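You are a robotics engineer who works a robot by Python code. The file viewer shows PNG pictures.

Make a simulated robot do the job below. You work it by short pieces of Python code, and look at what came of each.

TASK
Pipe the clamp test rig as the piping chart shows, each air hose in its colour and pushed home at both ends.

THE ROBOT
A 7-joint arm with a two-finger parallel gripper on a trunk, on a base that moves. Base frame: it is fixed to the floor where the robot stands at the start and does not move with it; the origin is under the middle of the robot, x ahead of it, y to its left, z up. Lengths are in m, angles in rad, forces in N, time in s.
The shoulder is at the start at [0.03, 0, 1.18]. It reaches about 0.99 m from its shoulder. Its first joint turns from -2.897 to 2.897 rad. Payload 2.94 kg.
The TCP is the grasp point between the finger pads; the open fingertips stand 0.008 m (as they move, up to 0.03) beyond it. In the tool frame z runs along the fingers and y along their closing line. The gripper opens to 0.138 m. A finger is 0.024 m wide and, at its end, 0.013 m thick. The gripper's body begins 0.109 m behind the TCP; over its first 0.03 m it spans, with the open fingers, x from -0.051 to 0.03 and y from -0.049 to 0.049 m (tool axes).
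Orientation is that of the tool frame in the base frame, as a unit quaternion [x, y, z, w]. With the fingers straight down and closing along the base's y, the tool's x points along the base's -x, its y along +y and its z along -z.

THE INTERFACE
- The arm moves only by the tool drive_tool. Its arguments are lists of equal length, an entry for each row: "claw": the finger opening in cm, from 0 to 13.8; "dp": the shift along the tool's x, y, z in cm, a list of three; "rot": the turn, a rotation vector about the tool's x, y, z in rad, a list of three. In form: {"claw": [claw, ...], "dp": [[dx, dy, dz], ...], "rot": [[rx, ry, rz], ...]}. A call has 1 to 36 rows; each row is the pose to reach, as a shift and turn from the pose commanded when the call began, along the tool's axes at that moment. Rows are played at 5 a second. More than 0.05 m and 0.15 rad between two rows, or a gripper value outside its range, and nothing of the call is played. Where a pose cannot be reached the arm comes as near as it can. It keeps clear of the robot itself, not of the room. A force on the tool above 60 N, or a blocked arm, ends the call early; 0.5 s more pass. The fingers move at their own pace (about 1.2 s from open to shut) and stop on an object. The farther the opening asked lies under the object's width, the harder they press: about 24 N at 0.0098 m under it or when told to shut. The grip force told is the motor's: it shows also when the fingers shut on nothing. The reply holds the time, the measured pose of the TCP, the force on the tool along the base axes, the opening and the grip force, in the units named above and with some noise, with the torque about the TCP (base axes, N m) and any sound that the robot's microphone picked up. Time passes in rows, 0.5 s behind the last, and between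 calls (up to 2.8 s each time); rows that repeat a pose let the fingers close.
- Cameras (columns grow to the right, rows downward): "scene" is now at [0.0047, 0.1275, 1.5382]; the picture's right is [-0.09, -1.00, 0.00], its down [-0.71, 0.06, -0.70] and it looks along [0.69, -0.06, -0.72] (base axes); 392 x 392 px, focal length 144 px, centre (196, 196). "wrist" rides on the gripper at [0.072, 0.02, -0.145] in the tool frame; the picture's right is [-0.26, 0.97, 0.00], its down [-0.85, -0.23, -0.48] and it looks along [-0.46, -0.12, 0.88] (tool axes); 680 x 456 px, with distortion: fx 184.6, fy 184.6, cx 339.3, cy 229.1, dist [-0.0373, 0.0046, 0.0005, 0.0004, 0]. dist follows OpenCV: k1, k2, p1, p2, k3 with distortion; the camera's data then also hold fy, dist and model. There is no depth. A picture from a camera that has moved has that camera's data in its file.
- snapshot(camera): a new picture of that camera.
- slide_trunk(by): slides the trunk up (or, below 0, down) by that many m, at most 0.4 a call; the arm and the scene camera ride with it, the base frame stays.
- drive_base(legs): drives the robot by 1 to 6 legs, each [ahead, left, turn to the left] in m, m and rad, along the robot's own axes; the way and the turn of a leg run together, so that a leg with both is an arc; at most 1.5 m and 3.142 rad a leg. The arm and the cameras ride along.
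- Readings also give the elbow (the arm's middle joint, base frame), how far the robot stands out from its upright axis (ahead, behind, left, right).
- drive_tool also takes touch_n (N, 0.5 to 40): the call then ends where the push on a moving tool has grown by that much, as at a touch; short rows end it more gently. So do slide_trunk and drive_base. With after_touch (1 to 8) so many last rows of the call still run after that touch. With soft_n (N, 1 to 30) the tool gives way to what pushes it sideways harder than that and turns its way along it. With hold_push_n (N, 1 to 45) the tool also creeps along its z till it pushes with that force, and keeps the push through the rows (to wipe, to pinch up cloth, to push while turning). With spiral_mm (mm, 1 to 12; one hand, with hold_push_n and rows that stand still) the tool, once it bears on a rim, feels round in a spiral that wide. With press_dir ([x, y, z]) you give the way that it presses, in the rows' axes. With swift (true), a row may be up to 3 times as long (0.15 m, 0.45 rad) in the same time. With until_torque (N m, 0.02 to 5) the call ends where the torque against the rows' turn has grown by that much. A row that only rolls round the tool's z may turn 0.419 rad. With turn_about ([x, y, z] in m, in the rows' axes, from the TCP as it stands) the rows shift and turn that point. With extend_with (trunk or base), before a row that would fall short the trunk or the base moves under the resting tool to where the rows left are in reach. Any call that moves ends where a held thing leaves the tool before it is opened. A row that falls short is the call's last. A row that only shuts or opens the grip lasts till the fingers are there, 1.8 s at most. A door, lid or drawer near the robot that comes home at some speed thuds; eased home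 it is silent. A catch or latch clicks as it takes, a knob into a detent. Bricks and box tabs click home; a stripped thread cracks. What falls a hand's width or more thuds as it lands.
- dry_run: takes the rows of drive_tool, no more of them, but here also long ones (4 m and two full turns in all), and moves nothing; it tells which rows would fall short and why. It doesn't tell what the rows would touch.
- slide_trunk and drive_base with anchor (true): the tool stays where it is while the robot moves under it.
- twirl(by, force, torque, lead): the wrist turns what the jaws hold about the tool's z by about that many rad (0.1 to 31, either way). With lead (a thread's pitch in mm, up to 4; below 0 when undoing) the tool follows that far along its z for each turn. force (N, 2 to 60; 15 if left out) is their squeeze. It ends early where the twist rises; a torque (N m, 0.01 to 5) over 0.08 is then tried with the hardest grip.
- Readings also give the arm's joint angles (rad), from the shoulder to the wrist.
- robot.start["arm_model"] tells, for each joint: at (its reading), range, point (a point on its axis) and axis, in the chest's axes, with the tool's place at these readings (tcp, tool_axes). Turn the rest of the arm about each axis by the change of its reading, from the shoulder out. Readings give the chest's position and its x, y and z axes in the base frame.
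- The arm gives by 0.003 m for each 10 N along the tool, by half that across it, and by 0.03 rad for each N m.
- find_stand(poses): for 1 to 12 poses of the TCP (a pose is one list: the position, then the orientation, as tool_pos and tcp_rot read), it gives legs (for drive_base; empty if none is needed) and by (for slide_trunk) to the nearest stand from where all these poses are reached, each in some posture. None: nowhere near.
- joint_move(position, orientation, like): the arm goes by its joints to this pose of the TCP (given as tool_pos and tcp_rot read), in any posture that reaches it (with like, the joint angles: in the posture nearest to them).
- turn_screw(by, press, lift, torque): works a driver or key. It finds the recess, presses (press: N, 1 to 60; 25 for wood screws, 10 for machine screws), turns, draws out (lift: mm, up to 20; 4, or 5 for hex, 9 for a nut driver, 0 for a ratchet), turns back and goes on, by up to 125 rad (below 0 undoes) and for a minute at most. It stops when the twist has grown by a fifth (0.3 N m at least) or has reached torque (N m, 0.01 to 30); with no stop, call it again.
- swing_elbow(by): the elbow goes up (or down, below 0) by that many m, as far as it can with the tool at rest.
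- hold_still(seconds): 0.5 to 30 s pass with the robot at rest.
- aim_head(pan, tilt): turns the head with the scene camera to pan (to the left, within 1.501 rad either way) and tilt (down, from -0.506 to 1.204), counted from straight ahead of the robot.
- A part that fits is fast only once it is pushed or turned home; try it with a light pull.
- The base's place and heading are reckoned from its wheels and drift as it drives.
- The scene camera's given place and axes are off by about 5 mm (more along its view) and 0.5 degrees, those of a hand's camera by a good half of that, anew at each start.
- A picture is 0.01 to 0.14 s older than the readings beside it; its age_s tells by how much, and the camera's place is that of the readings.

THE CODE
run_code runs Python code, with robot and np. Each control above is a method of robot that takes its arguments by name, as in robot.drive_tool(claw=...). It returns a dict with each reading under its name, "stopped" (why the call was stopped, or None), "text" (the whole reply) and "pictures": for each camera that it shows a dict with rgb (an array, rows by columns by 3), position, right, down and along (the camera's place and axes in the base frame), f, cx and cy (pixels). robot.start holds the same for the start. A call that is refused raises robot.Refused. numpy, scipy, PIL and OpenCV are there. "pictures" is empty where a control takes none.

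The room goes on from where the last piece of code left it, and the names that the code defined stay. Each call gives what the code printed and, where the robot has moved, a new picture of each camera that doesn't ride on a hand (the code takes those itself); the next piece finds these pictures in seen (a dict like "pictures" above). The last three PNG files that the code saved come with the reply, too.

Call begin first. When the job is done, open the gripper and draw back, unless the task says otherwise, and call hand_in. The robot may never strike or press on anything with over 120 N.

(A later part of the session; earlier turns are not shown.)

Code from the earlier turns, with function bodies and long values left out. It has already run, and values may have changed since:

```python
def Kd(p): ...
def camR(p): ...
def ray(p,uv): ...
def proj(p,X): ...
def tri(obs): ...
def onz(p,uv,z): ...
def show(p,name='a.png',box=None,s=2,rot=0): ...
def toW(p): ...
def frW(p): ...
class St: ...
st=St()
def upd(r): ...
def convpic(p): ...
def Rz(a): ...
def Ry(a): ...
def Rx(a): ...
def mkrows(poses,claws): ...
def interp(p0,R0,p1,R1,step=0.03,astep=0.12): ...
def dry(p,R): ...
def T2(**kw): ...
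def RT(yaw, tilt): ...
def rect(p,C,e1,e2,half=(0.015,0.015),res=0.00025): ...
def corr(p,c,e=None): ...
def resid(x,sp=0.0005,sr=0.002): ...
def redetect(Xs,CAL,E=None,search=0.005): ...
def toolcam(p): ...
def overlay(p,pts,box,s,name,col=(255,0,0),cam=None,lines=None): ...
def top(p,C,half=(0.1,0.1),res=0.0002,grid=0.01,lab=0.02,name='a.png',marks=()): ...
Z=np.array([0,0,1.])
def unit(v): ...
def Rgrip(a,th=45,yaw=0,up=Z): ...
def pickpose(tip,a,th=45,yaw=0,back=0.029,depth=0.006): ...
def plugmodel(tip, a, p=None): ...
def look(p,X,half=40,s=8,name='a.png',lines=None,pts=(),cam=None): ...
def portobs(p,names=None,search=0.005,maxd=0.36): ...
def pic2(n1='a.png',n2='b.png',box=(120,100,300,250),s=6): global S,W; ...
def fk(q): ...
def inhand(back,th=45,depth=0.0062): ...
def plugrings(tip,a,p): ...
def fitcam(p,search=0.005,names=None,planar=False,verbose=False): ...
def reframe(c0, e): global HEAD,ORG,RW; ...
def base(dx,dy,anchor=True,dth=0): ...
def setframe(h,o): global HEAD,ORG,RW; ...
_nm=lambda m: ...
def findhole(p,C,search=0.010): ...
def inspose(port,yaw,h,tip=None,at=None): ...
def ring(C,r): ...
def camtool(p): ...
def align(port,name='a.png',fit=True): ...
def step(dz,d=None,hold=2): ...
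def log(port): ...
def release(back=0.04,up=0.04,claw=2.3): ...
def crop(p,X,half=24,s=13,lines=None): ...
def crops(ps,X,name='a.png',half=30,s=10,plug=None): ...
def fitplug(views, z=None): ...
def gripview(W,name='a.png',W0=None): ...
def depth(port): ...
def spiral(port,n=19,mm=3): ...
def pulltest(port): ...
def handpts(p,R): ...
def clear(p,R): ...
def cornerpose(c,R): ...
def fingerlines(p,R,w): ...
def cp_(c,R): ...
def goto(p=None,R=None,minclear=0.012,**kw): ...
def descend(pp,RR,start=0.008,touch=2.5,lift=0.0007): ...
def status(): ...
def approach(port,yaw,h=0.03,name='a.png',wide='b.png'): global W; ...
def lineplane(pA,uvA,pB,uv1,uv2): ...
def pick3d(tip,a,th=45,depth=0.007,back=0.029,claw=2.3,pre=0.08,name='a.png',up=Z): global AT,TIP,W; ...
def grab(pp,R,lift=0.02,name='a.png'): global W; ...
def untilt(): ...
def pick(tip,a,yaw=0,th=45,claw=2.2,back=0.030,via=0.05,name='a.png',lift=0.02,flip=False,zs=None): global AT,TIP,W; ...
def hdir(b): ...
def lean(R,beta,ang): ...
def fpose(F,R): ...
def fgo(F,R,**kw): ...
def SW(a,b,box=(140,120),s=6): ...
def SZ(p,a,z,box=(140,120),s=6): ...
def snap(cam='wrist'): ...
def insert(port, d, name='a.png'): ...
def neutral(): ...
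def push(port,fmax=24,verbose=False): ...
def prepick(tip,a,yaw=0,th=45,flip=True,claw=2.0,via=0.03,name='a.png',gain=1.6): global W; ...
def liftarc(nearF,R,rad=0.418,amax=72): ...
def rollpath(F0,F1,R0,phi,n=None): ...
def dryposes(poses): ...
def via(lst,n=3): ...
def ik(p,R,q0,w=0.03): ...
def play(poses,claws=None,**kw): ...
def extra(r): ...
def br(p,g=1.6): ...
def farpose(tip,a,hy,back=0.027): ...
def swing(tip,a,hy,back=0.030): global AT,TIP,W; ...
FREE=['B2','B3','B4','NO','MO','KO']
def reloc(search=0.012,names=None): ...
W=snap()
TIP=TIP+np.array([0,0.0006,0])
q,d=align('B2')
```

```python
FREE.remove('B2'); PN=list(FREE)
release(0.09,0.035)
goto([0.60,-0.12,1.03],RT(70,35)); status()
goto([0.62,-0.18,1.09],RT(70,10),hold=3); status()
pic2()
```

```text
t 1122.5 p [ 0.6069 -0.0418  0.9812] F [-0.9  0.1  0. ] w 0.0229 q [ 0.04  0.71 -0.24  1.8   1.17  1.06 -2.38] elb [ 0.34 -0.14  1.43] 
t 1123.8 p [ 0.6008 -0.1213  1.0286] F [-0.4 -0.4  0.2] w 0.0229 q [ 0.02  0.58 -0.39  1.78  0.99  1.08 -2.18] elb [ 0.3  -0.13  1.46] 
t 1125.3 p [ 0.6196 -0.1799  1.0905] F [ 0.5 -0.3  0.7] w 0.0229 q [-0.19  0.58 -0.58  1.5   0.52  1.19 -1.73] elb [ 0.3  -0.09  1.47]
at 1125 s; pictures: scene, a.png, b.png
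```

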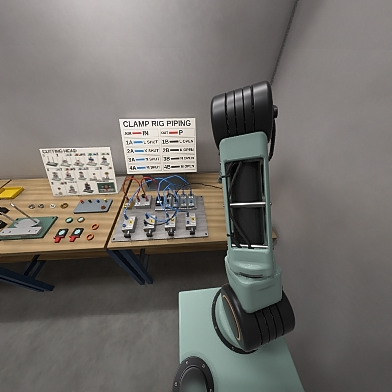

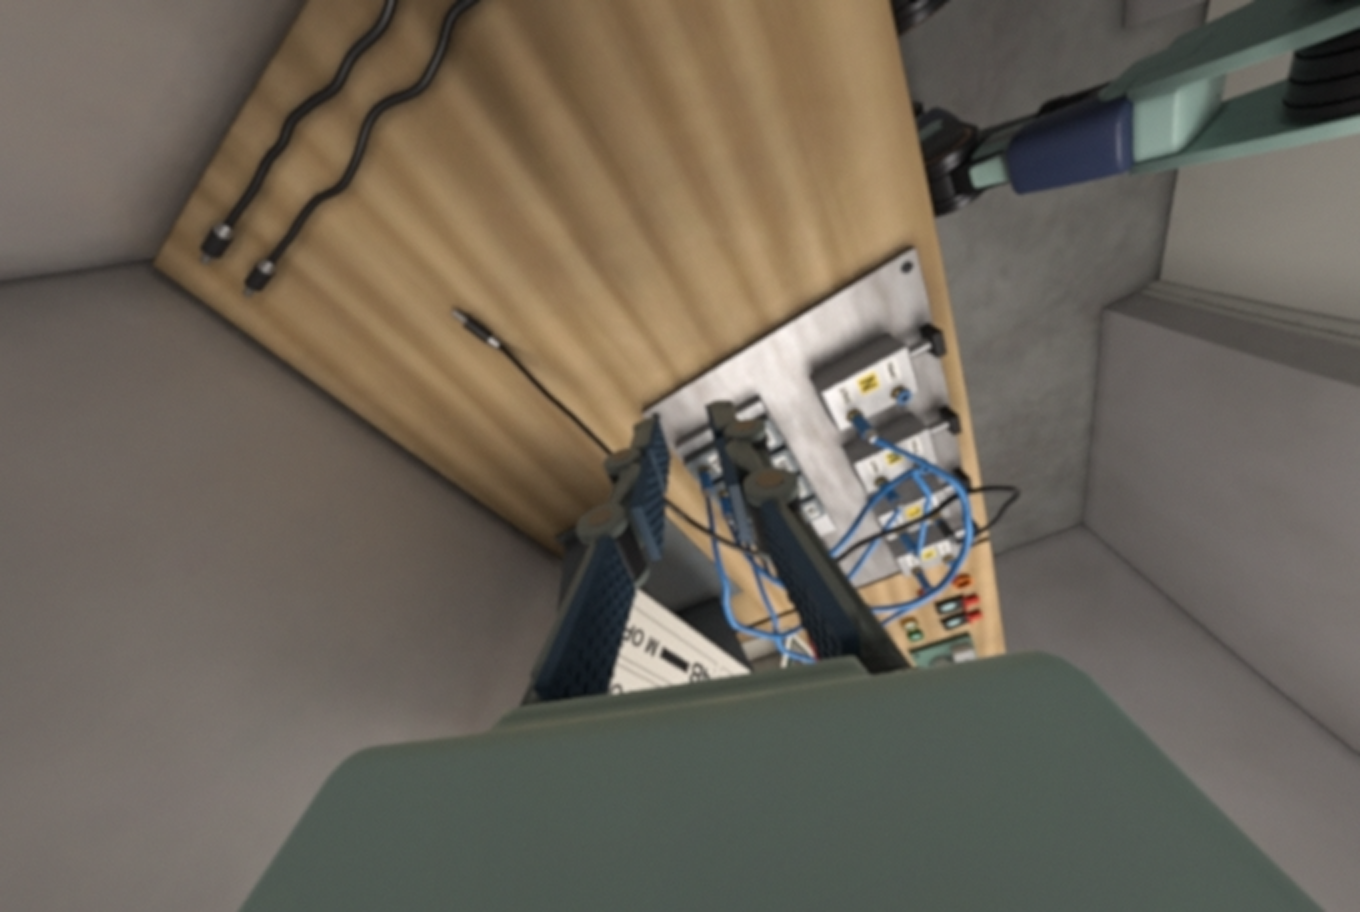

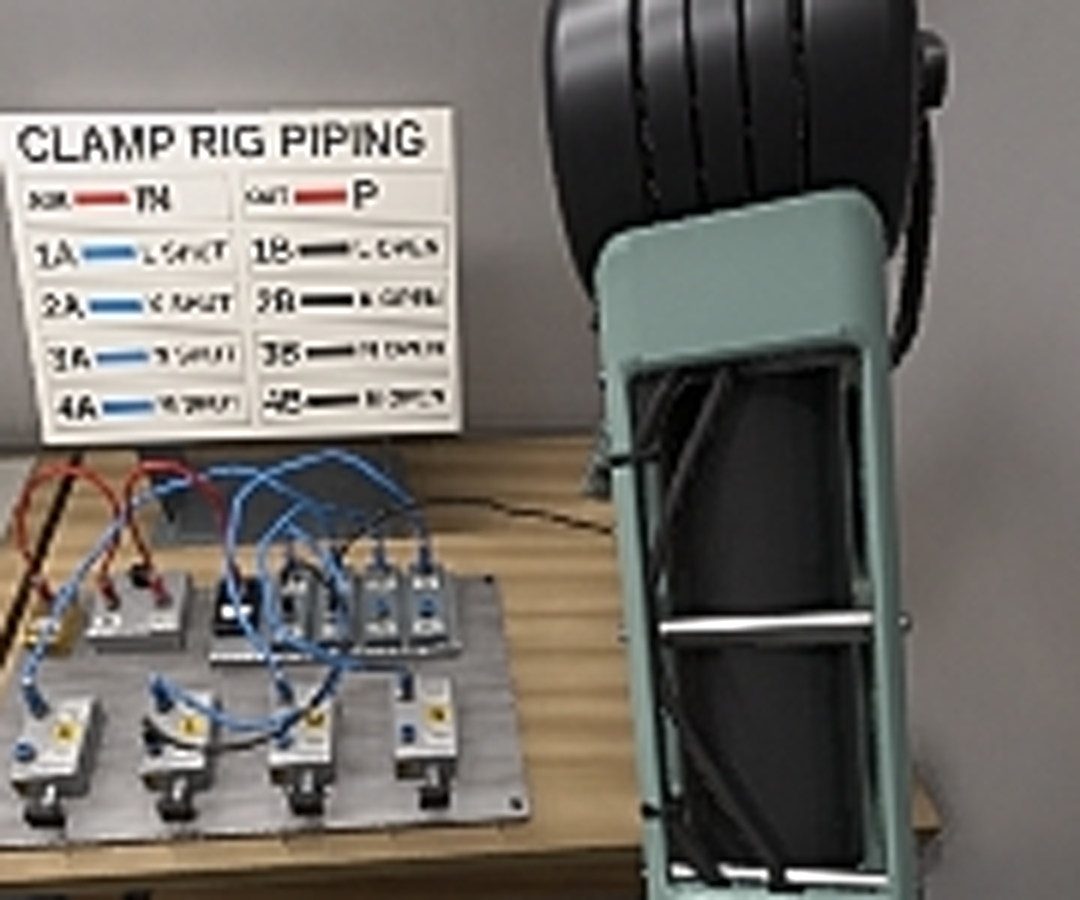

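```python
tip,a=fitplug([(W,(227,155.3),(249.5,173))],z=0.856)
for hy in (-25,-30,-35,-40,-45,-50): print(hy,clear(*farpose(tip,a,hy)))
```

```text
len 0.04708343093050285
tip [ 0.7827 -0.2949  0.856 ] a [ 0.1291 -0.9916  0.    ] pitch -0.0 yaw -82.6
-25 {'chart': np.float64(0.125), 'wall': np.float64(0.188), 'reach': np.float64(0.531)}
-30 {'chart': np.float64(0.116), 'wall': np.float64(0.188), 'reach': np.float64(0.538)}
-35 {'chart': np.float64(0.107), 'wall': np.float64(0.188), 'reach': np.float64(0.546)}
-40 {'chart': np.float64(0.098), 'wall': np.float64(0.188), 'reach': np.float64(0.556)}
-45 {'chart': np.float64(0.084), 'wall': np.float64(0.188), 'reach': np.float64(0.568)}
-50 {'chart': np.float64(0.07), 'wall': np.float64(0.189), 'reach': np.float64(0.581)}
at 1125 s; pictures: none, as the robot has not moved
```

```python
pp,RR=farpose(tip,a,-55,back=0.03); print(clear(pp,RR))
goto([0.70,-0.24,1.04],RT(110,-25),claw=3.4)
goto(pp+Z*0.04,RR,step=0.02,hold=3); status()
W=snap(); crops([br(W,1.5)],tip-a*0.024,half=40,s=10,plug=(tip,a))
```

```text
{'chart': np.float64(0.056), 'wall': np.float64(0.192), 'reach': np.float64(0.595)}
t 1129.6 p [ 0.7712 -0.2541  0.919 ] F [-0.3  0.2 -0.3] w 0.0343 q [-0.5   1.19 -0.8   1.39 -0.03  0.39 -1.88] elb [0.39 0.03 1.29]
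at 1130 s; pictures: scene, a.png
```

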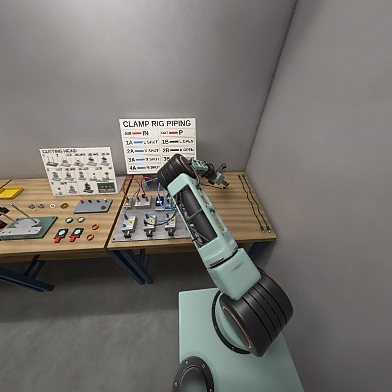

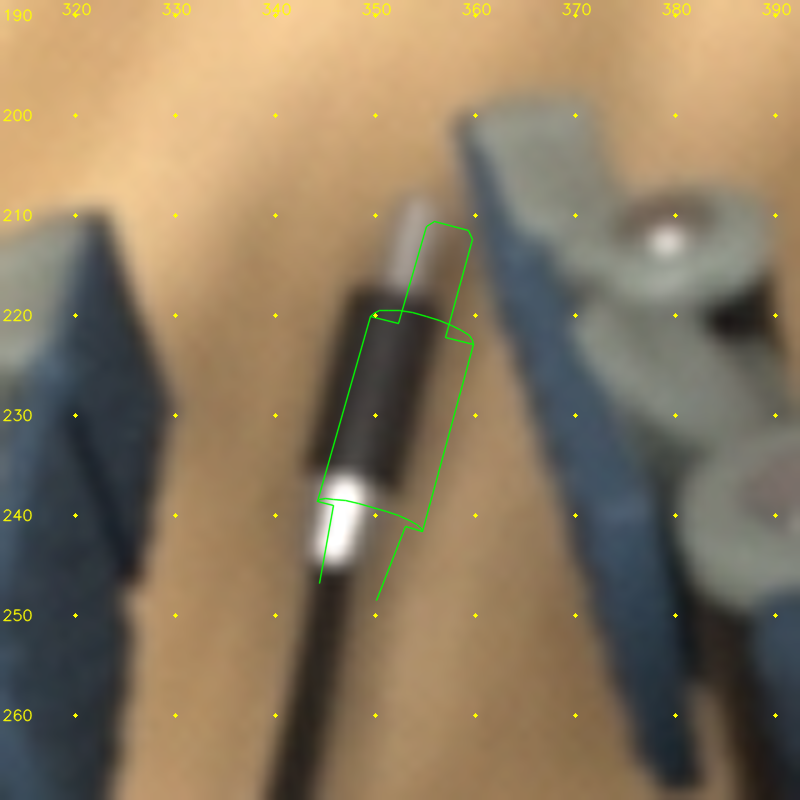

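```python
tip,a=fitplug([(W,(354.7,208.3),(345.3,245.0))],z=0.856)
swing(tip,a,-55,back=0.029)
```

```text
len 0.04780870697803247
tip [ 0.7876 -0.2969  0.856 ] a [ 0.1565 -0.9877  0.    ] pitch -0.0 yaw -81.0
[ 0.7759 -0.258   0.879 ] {'chart': np.float64(0.055), 'wall': np.float64(0.189), 'reach': np.float64(0.599)}
None
0.0302 [-0.   0.4 -0.4]
0.0199 [-0.3  0.1  0.8]
0.0131 [-0.1  0.3  0.9]
0.0199 [ 0.6  0.1 -0.1]
t 1137.1 p [ 0.7767 -0.2575  0.8807] F [ 0.6  0.1 -0.1] w 0.0199 q [-0.47  1.27 -0.77  1.33 -0.03  0.36 -1.86] elb [0.4  0.02 1.27]
at 1137 s; pictures: scene, a.png
```

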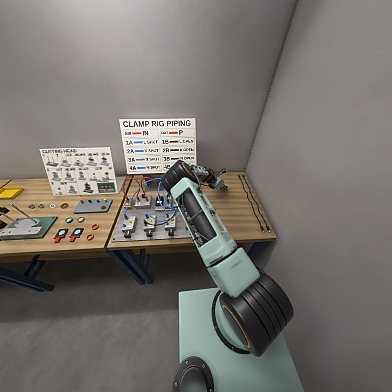

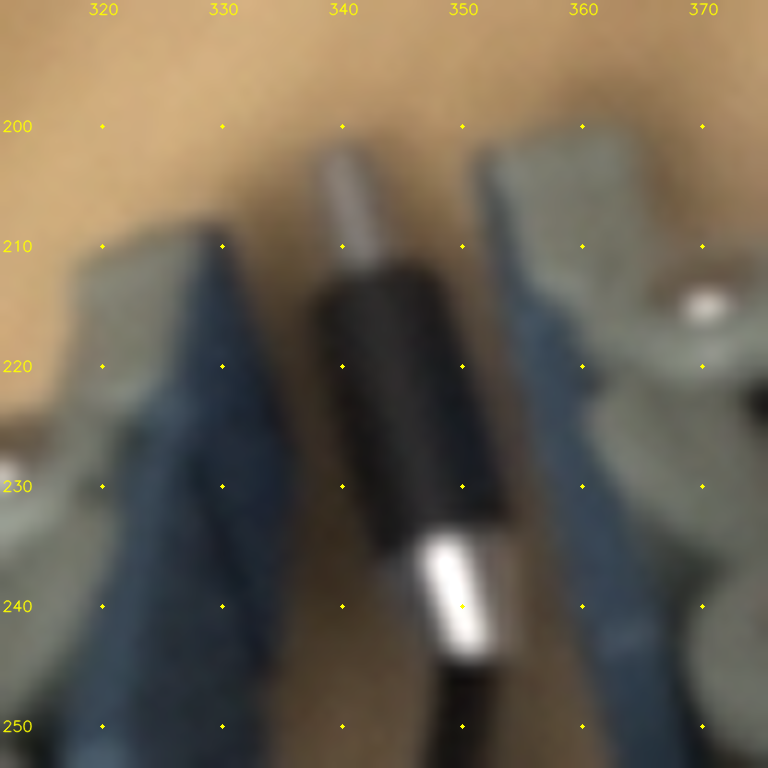

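```python
tip,a=fitplug([(W,(340.0,201.3),(351.0,244.6))],z=0.856)
ok=pick(tip,a,yaw=0,back=0.0305,claw=2.0,via=0.008,name='c.png'); print(ok)
if ok:
    way=[([0.73,-0.255,0.96],RT(118,-42)),([0.63,-0.22,1.05],RT(90,-15)),([0.54,-0.13,1.11],RT(60,8))]
    print(dryposes(via(way)))
    for F,R in way: fgo(F,R)
    base(-0.16,0.06,anchor=True)
    fgo([0.49,0.01,1.14],RT(30,22))
    fgo([0.475,0.16,1.13],RT(15,35),hold=3)
    pic2()
```

```text
len 0.047711429411138546
tip [ 0.7987 -0.2895  0.856 ] a [ 0.6089 -0.7933  0.    ] pitch -0.0 yaw -52.5
pick [ 0.7725 -0.2553  0.879 ] {'chart': np.float64(0.061), 'wall': np.float64(0.192), 'reach': np.float64(0.589)}
touch dz 0.0003
t 1143.3 p [ 0.7715 -0.255   0.899 ] F [-0.8  0.5 -0.9] w 0.0128 q [-0.48  1.2  -0.77  1.4  -0.06  0.32 -1.88] elb [0.39 0.03 1.28] 
True
every row is in reach
t 1144.8 p [ 0.7338 -0.2598  0.9841] F [-0.2  0.  -1.4] w 0.0128 q [-0.51  1.   -0.78  1.47 -0.08  0.54 -1.87] elb [0.36 0.02 1.36] 
t 1146.7 p [ 0.6293 -0.2356  1.0667] F [-0.9 -0.7  0.2] w 0.0128 q [-0.36  0.69 -0.7   1.46  0.2   1.07 -1.86] elb [ 0.32 -0.05  1.44] 
t 1148.8 p [ 0.5286 -0.1478  1.1207] F [-0.7 -0.2 -0.3] w 0.0128 q [-0.5   0.3  -0.78  1.84  0.39  1.08 -1.47] elb [ 0.2  -0.08  1.52] 
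[] chest [-0.1135 -0.0616  1.1809]
t 1152.9 p [ 0.5318 -0.15    1.1196] F [ 0.5 -0.8  0.1] w 0.0128 q [-0.13  0.78 -0.66  1.1   0.6   1.39 -1.52] elb [ 0.19 -0.05  1.42] 
t 1155.1 p [ 0.4687 -0.0007  1.1458] F [ 0.3 -0.1  0.1] w 0.0128 q [-0.65  0.37 -0.8   1.74  0.61  0.89 -0.92] elb [0.05 0.01 1.51] 
t 1157.3 p [0.4526 0.1516 1.1305] F [ 0.9  0.8 -0.3] w 0.0128 q [-1.19  0.34 -0.91  1.95  0.5   0.4  -0.27] elb [-0.01  0.06  1.51]
at 1157 s; pictures: scene, c.png, a.png, b.png
```

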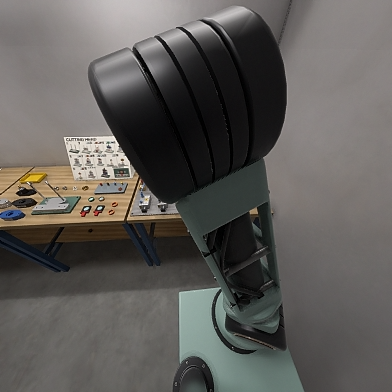

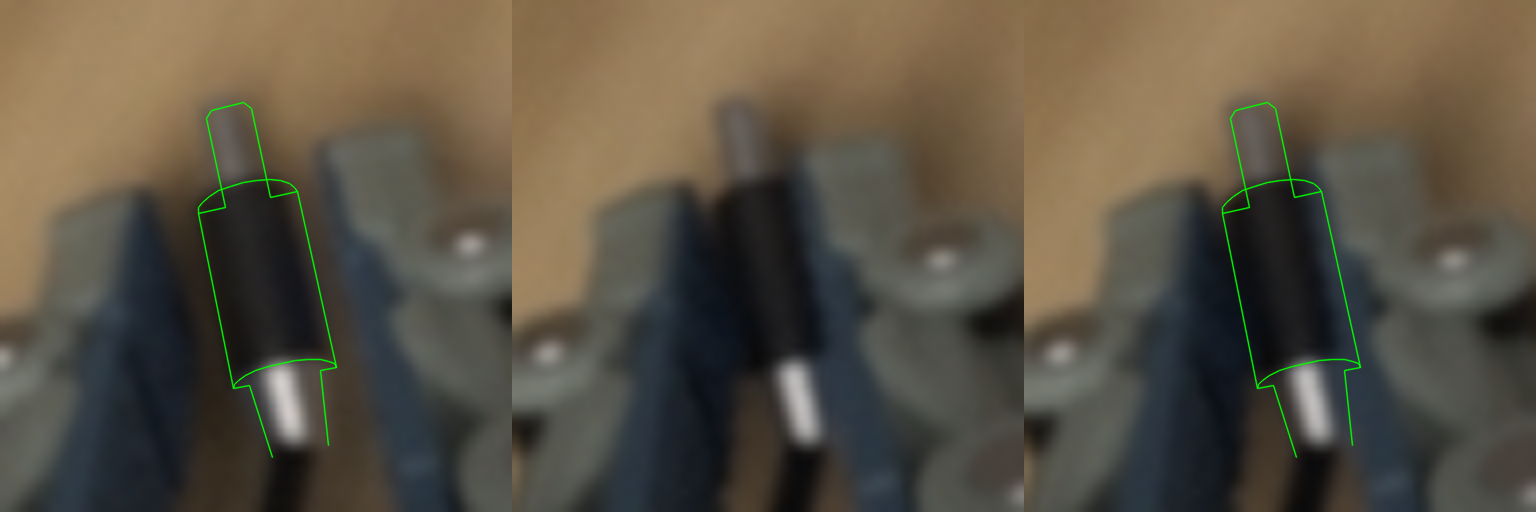

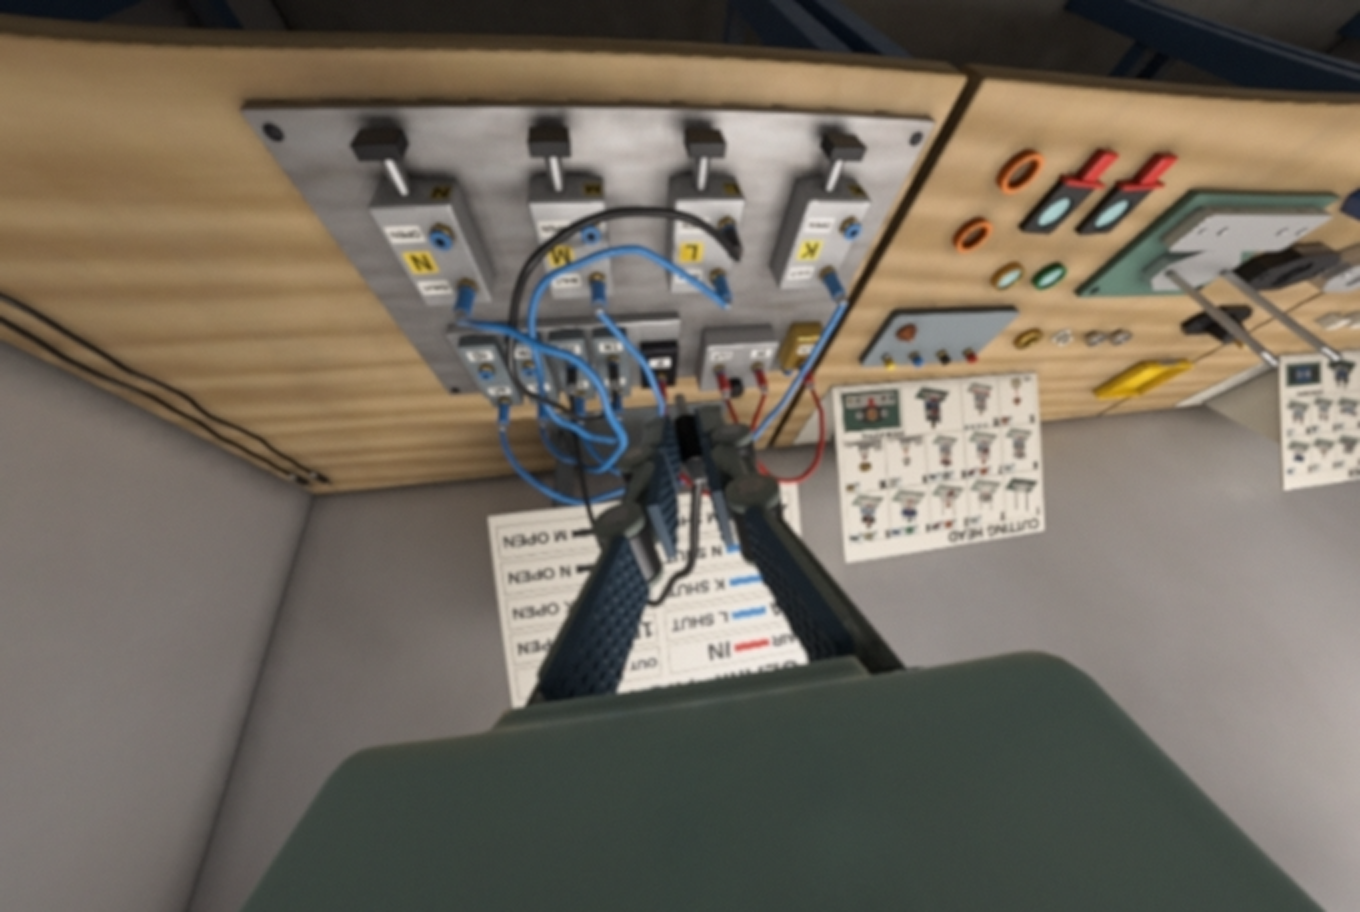

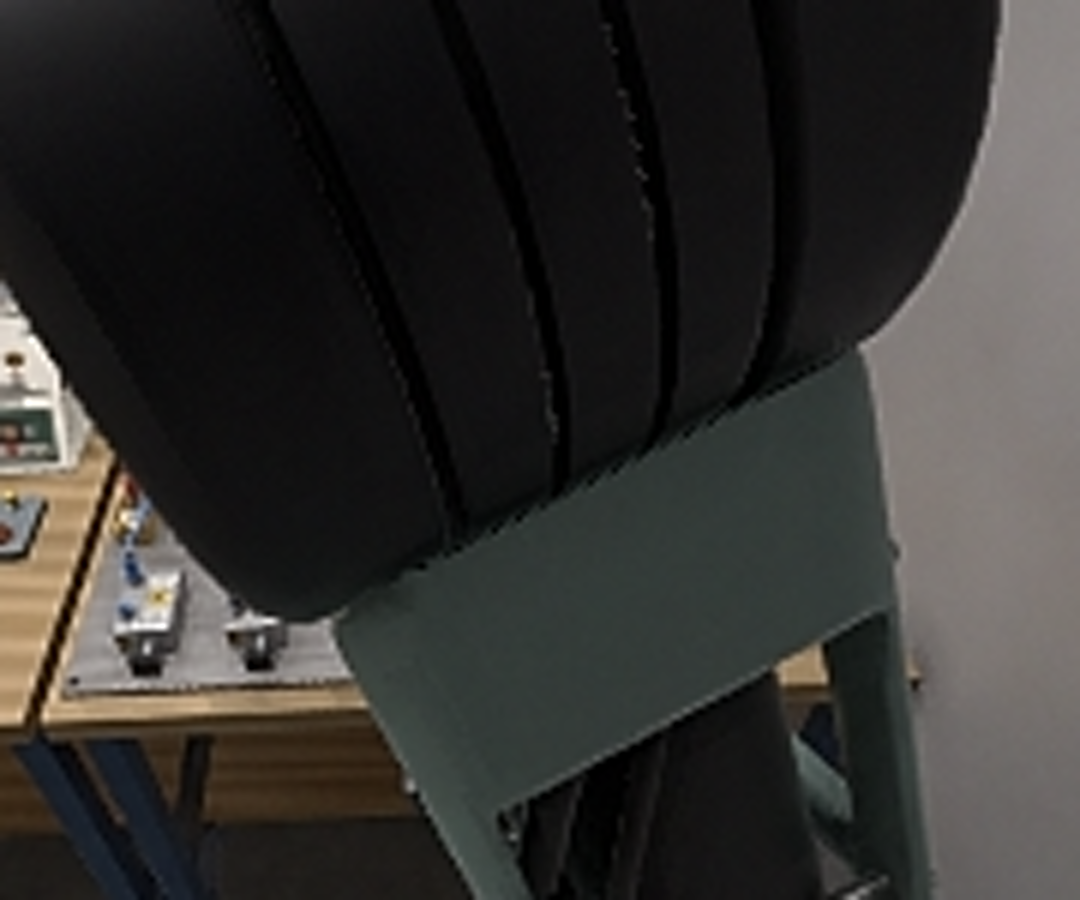

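```python
p=reloc(0.012); p=reloc(0.005)
fgo([0.485,0.27,1.08],RT(12,42))
fgo([0.487,0.325,1.03],RT(10,45),step=0.012,hold=3)
W=snap(); show(W,'b.png'); print(fitcam(W,0.006,verbose=True)[2])
```

```text
fitcam 2 [ 1.2  1.6  0.1 -0.1 -0.1 -2.6] rms 0.01
['NO', 'MO']
fitcam 2 [-0.1  0.3  0.4 -0.2 -0.3 -0.7] rms 0.04
['NO', 'MO']
t 1159.2 p [0.4604 0.265  1.0766] F [-1.1 -0.4  0.7] w 0.0128 q [-1.33  0.61 -0.87  1.87  0.6   0.2  -0.03] elb [-0.01  0.15  1.46] 
t 1161.3 p [0.4635 0.3213 1.0246] F [ 1.1 -0.6 -0.4] w 0.0128 q [-1.39  0.81 -0.86  1.78  0.67  0.13  0.1 ] elb [-0.01  0.21  1.41] 
[('KO', array([337.1033, 145.3495]), array([-0.0015, -0.0007,  0.    ]))]
at 1161 s; pictures: scene, b.png
```

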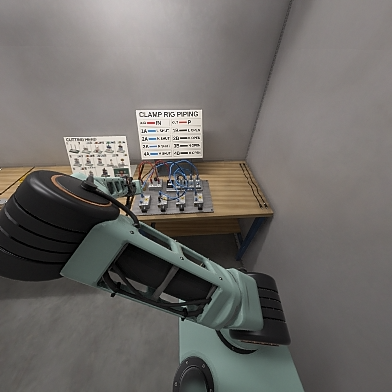

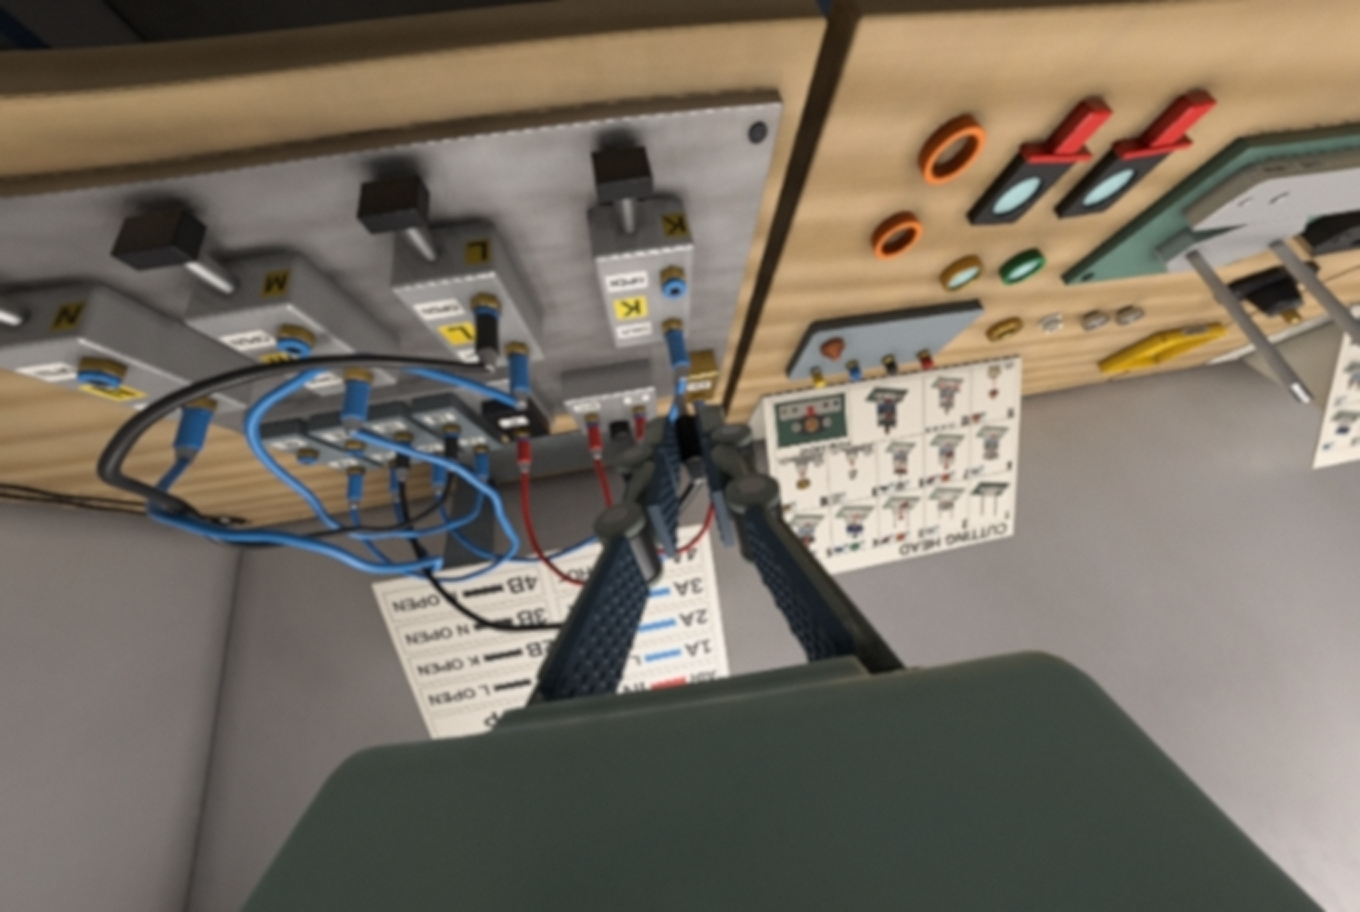

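```python
TIP,AT=inhand(0.031,depth=0.0061)
q,d=approach('KO',10,h=0.025,wide=None)
```

```text
t 1162.4 p [0.4651 0.3308 0.9826] F [-1.2 -1.   0.1] w 0.0128 q [-1.34  0.89 -0.77  1.76  0.69  0.06  0.12] elb [0.01 0.22 1.39] 
t 1163.7 p [0.4651 0.333  0.9622] F [-0.1 -0.2  0. ] w 0.0128 q [-1.31  0.92 -0.73  1.75  0.7   0.02  0.12] elb [0.02 0.23 1.38] 
tip-port: cam [-0.3  1.6  4.6]  read [-0.4  1.6  4.9]  cmd [-0.2  0.7  4.9] axis [-0.0013 -0.0021 -1.    ]
at 1164 s; pictures: scene, a.png
```

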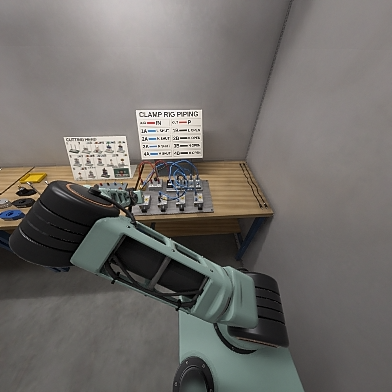

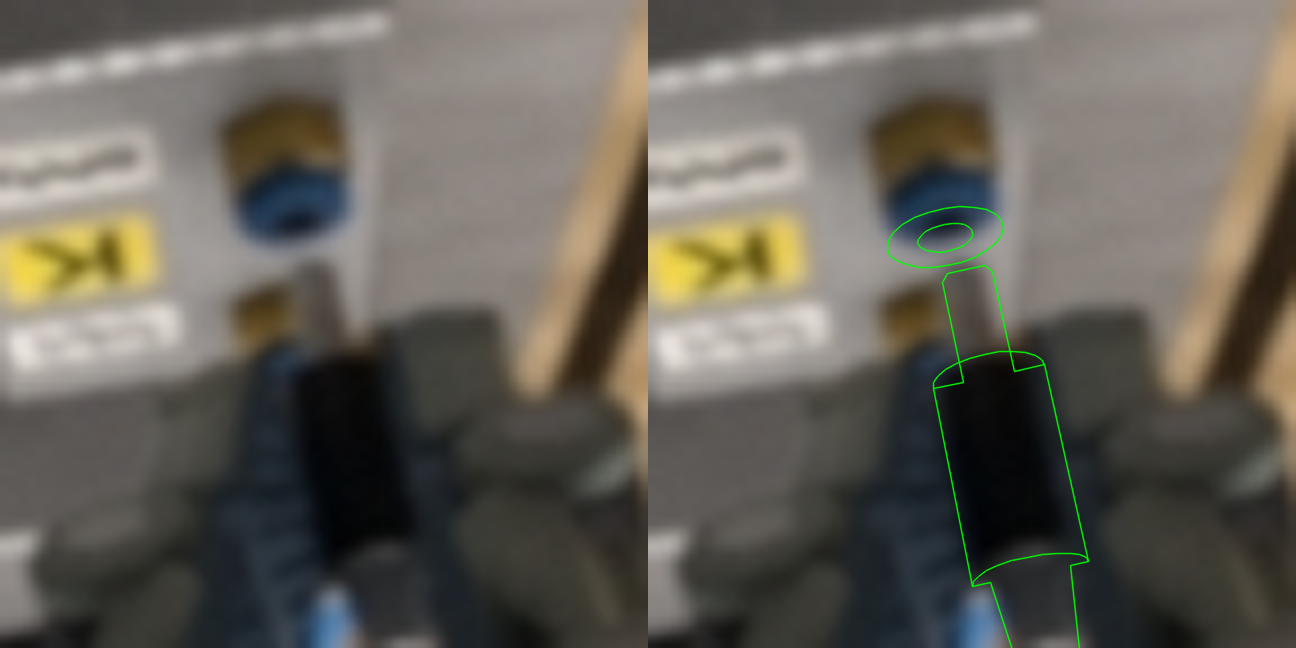

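```python
ok=insert('KO',d,name='c.png')
if ok:
    FREE.remove('KO'); PN=list(FREE)
    release(0.05,0.06)
    goto([0.44,0.27,1.10],RT(10,28),hold=2); status()
    pic2()
```

```text
try 0 0
1:-1 -1:0 -2:0 -4:2 -5:5 -7:3 -8:5 -10:4 -11:5 -13:7 -14:8 -16:9 -17:11 -19:13 -20:16 -22:12['heard: snap']
 cmd [  0.   0. -22.] read [  1.   -0.4 -14.7] F [-0.3  0.9 12.3] T [ 0.03 -0.2   0.03] w 0.0128 ['heard: snap']
 cmd [ 0.   0.  -9.9] read [  0.4  -0.6 -14.8] F [ 2.5  3.4 -5.4] T [0.13 0.01 0.06] w 0.0128 []
HELD
tip-port: cam [  0.2  -0.6 -16.6]  read [  0.4  -0.6 -14.8]  cmd [  0.    0.  -13.2] axis [-0.0019  0.0006 -1.    ]
RESULT KO ok
t 1185.8 p [0.4175 0.3208 1.0092] F [ 0.5  0.2 -0.9] w 0.0225 q [-1.5   0.79 -0.87  1.91  0.69  0.05  0.13] elb [-0.04  0.21  1.42] 
t 1187.3 p [0.4398 0.2688 1.1002] F [ 0.1 -0.8  0.3] w 0.0225 q [-1.37  0.67 -1.03  1.67  0.61  0.68  0.01] elb [-0.01  0.17  1.45]
at 1187 s; pictures: scene, c.png, a.png, b.png
```

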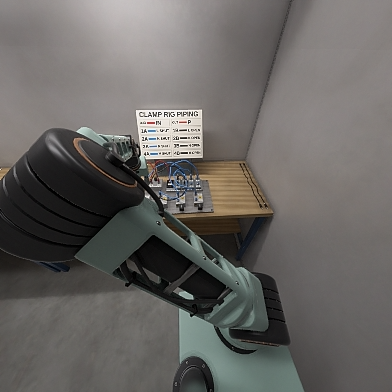

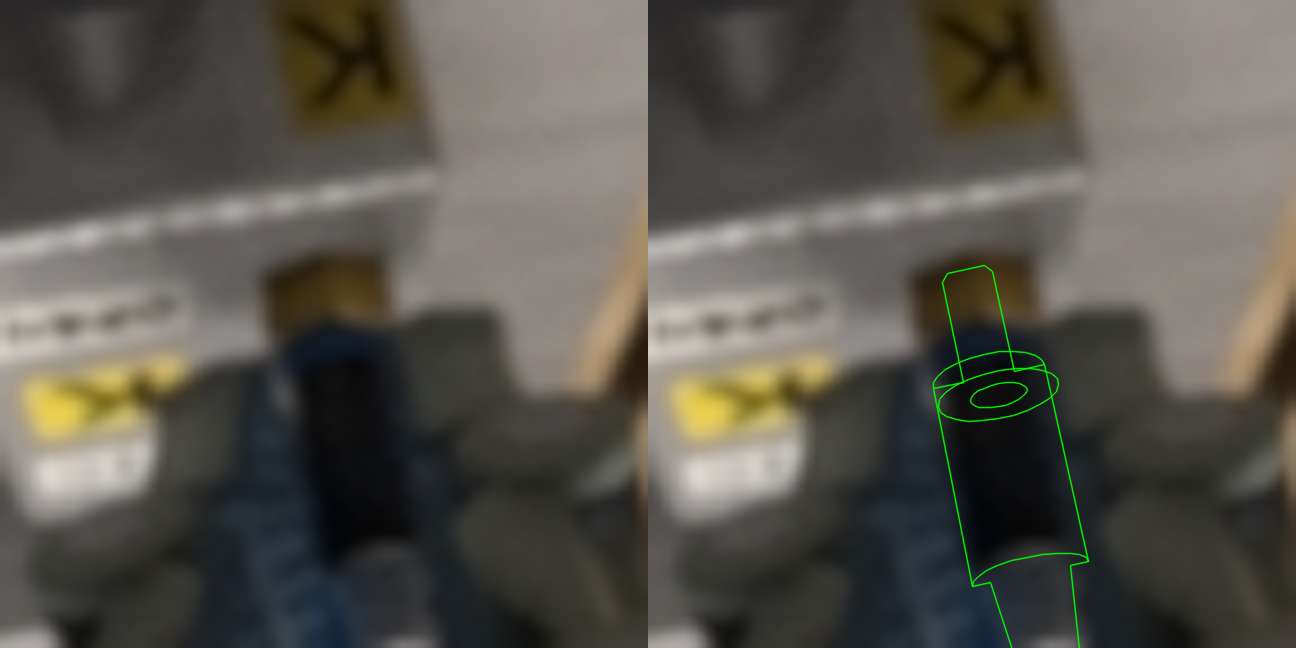

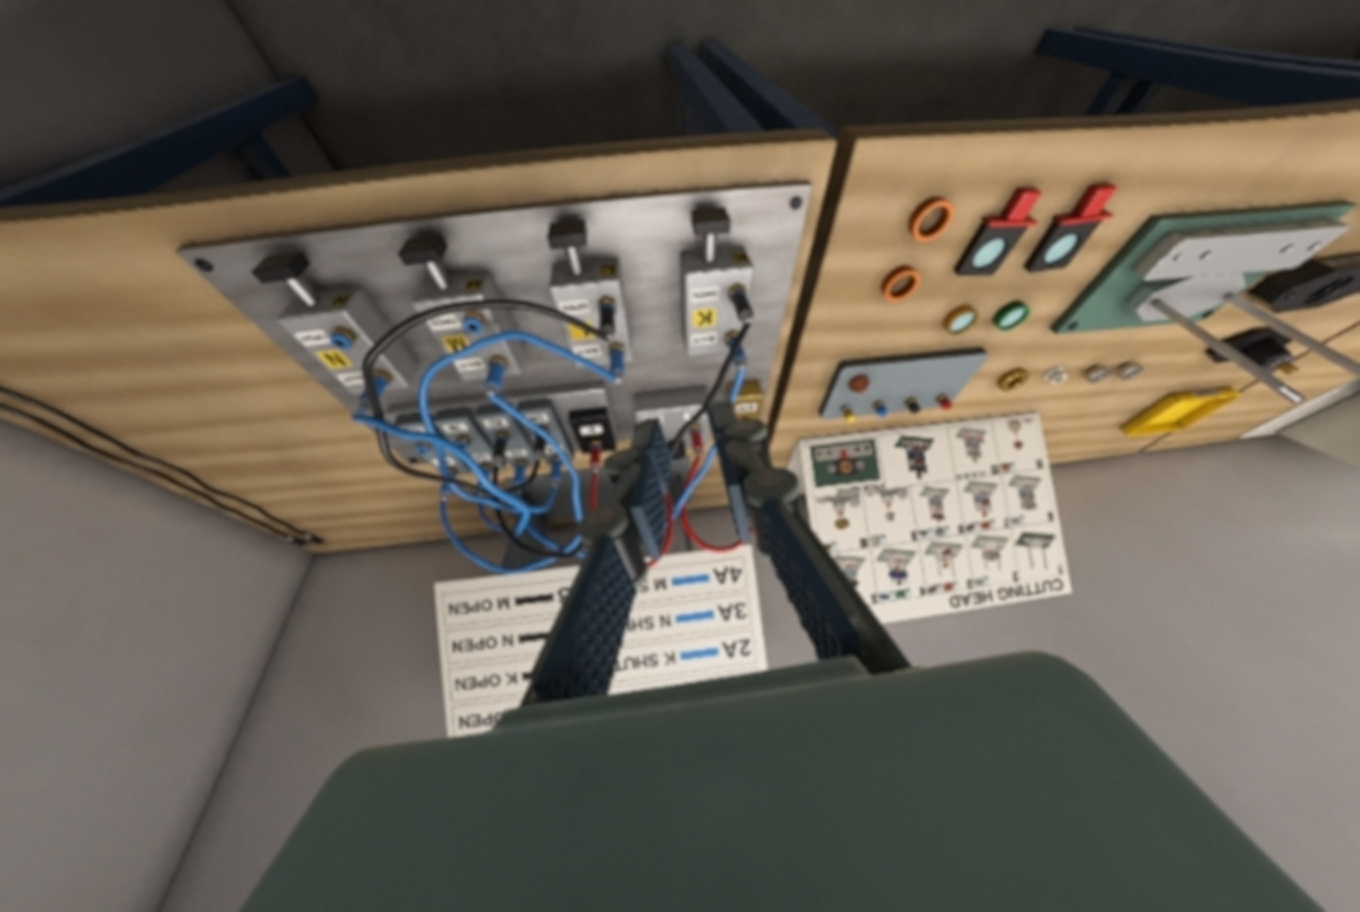

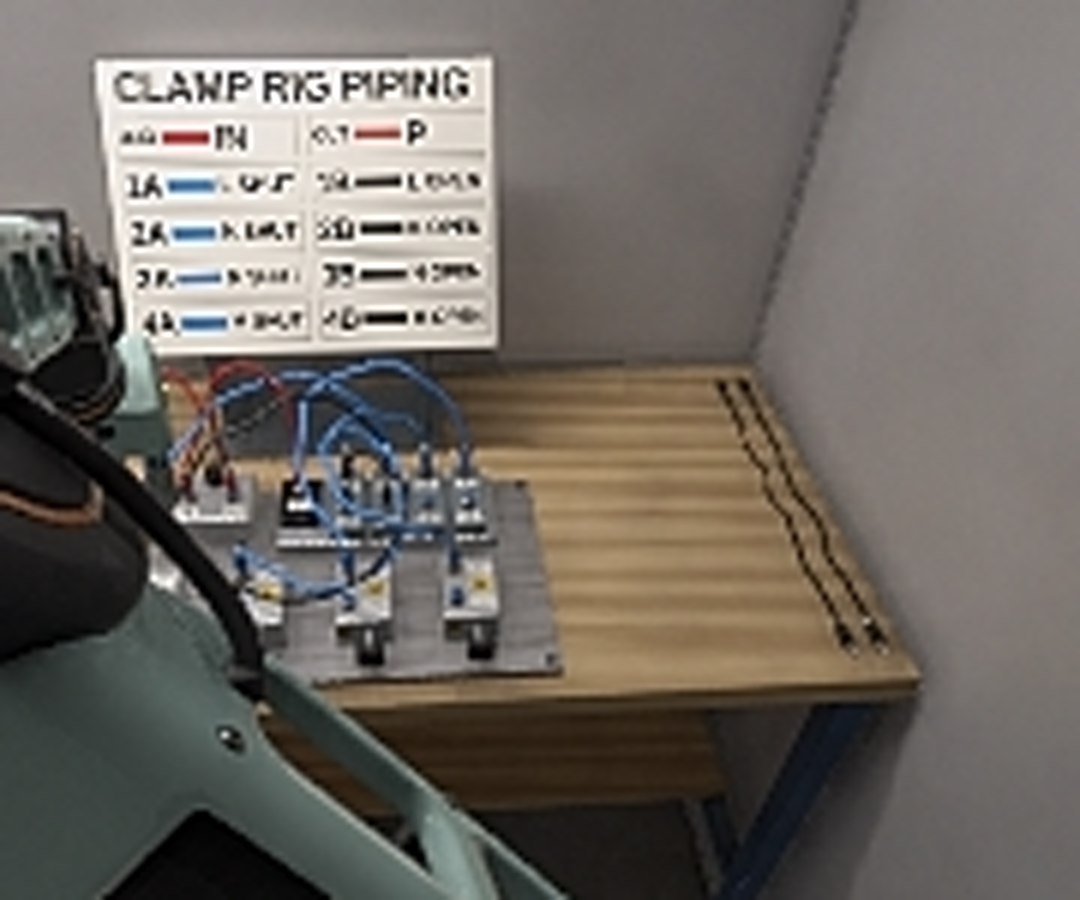

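```python
goto([0.47,0.13,1.18],RT(5,5)); status()
goto([0.50,-0.12,1.14],RT(0,0)); status()
c=toW(st.r['chest position']); base(0.045-c[0],-0.117-c[1],anchor=True)
goto([0.50,-0.17,1.0],RT(0,-25),hold=3); status()
p=reloc(0.012); p=reloc(0.005)
goto([0.46,-0.385,0.95],RT(18,-30),hold=3); status(); print(clear(st.cp,st.cR))
W=snap(); top(br(W,1.3),np.array([0.44,-0.42,0.856]),half=(0.05,0.05),res=0.00012)
```

```text
t 1189.0 p [0.4693 0.1309 1.1805] F [ 0.1 -0.7 -0.1] w 0.0225 q [-0.88  0.7  -0.98  1.21  0.57  1.42 -0.09] elb [0.09 0.11 1.44] 
t 1191.2 p [ 0.4994 -0.1205  1.1407] F [ 0.5 -0.5 -0.5] w 0.0225 q [-0.38  0.78 -0.93  1.17  0.61  1.46 -0.45] elb [0.17 0.02 1.42] 
[] chest [ 0.0439 -0.1153  1.1806]
t 1195.2 p [ 0.496  -0.1188  1.1395] F [ 0.1  0.8 -0.4] w 0.0225 q [-0.98  0.35 -1.2   1.85  0.35  1.18 -0.33] elb [ 0.17 -0.02  1.51] 
t 1196.8 p [ 0.5014 -0.1696  0.9997] F [ 0.1  0.4 -0.9] w 0.0225 q [-0.47  0.87 -0.89  1.58  0.51  1.43 -0.54] elb [ 0.34 -0.01  1.39] 
fitcam 2 [ 0.5 -1.5 -0.1 -0.2  0.1 -0.9] rms 0.03
['B3', 'B4']
fitcam 2 [-0.1  0.2 -0.3 -0.4  0.2 -0.8] rms 0.07
['B3', 'B4']
t 1199.1 p [ 0.4601 -0.3839  0.9487] F [-0.5 -0.4  0.9] w 0.0225 q [-0.12  1.02 -0.86  1.52  0.33  1.23 -1.05] elb [ 0.39 -0.1   1.35] 
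{'chart': np.float64(0.283), 'wall': np.float64(0.051), 'reach': np.float64(0.562)}
at 1199 s; pictures: scene, a.png
```

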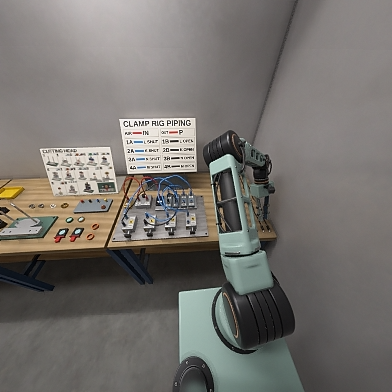

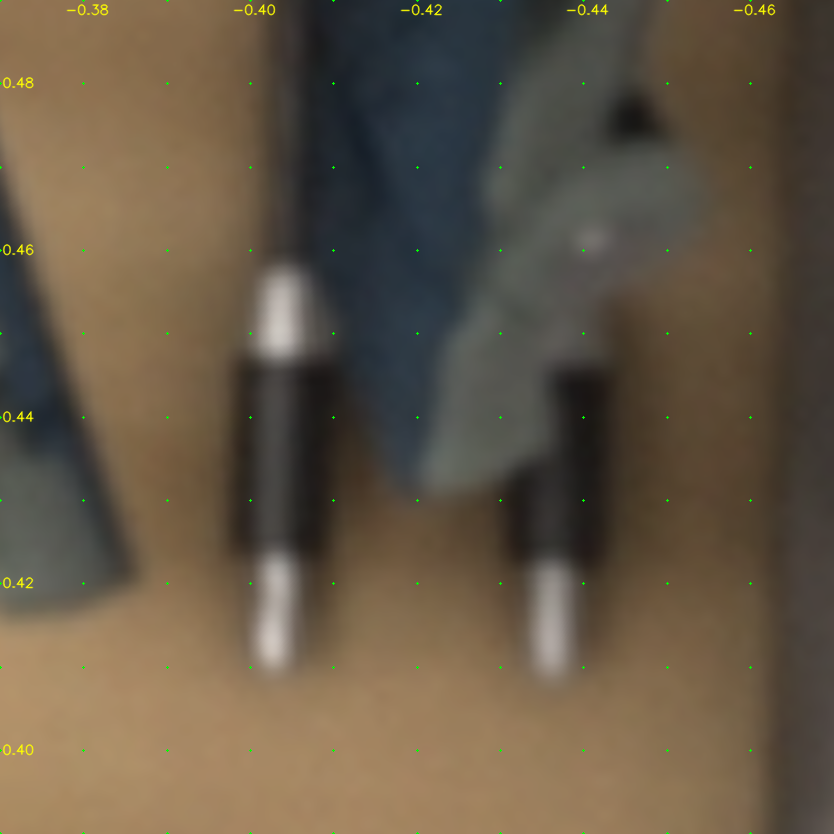

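```python
tip=np.array([0.4095,-0.4030,0.856]); a=unit([-0.0475,0.0014,0])
print(clear(*pickpose(tip,a,yaw=10)))
ok=pick(tip,a,yaw=10,back=0.030,claw=2.0,name='c.png',lift=0.006); print(ok)
if ok:
    z0=st.cp[2]-0.006
    goto([0.475,-0.31,z0+0.006],RT(-8,-45),step=0.015); status()
    goto([0.475,-0.31,z0+0.001],RT(-8,-45),step=0.003,hold=1); goto(claw=2.2,hold=4); status()
    W=br(snap(),1.4); crops([W],st.p+st.R@(TIP-AT*0.024),half=32,s=12)
```

```text
{'chart': np.float64(0.269), 'wall': np.float64(0.032), 'reach': np.float64(0.632)}
pick [ 0.4519 -0.4021  0.879 ] {'chart': np.float64(0.268), 'wall': np.float64(0.032), 'reach': np.float64(0.633)}
touch dz 0.0002
t 1205.9 p [ 0.4523 -0.4024  0.8842] F [-0.   0.5 -0.8] w 0.013 q [ 0.02  1.35 -0.83  1.15  0.33  1.52 -0.85] elb [ 0.43 -0.15  1.24] 
True
t 1207.8 p [ 0.4742 -0.3106  0.8852] F [-0.1 -0.4  0. ] w 0.013 q [-0.02  1.34 -0.79  1.12  0.49  1.68 -0.57] elb [ 0.43 -0.13  1.24] 
t 1209.8 p [ 0.4754 -0.3093  0.8813] F [-0.3  0.7 -0.9] w 0.0217 q [-0.02  1.35 -0.79  1.11  0.49  1.68 -0.56] elb [ 0.43 -0.13  1.24]
at 1210 s; pictures: scene, c.png, a.png
```

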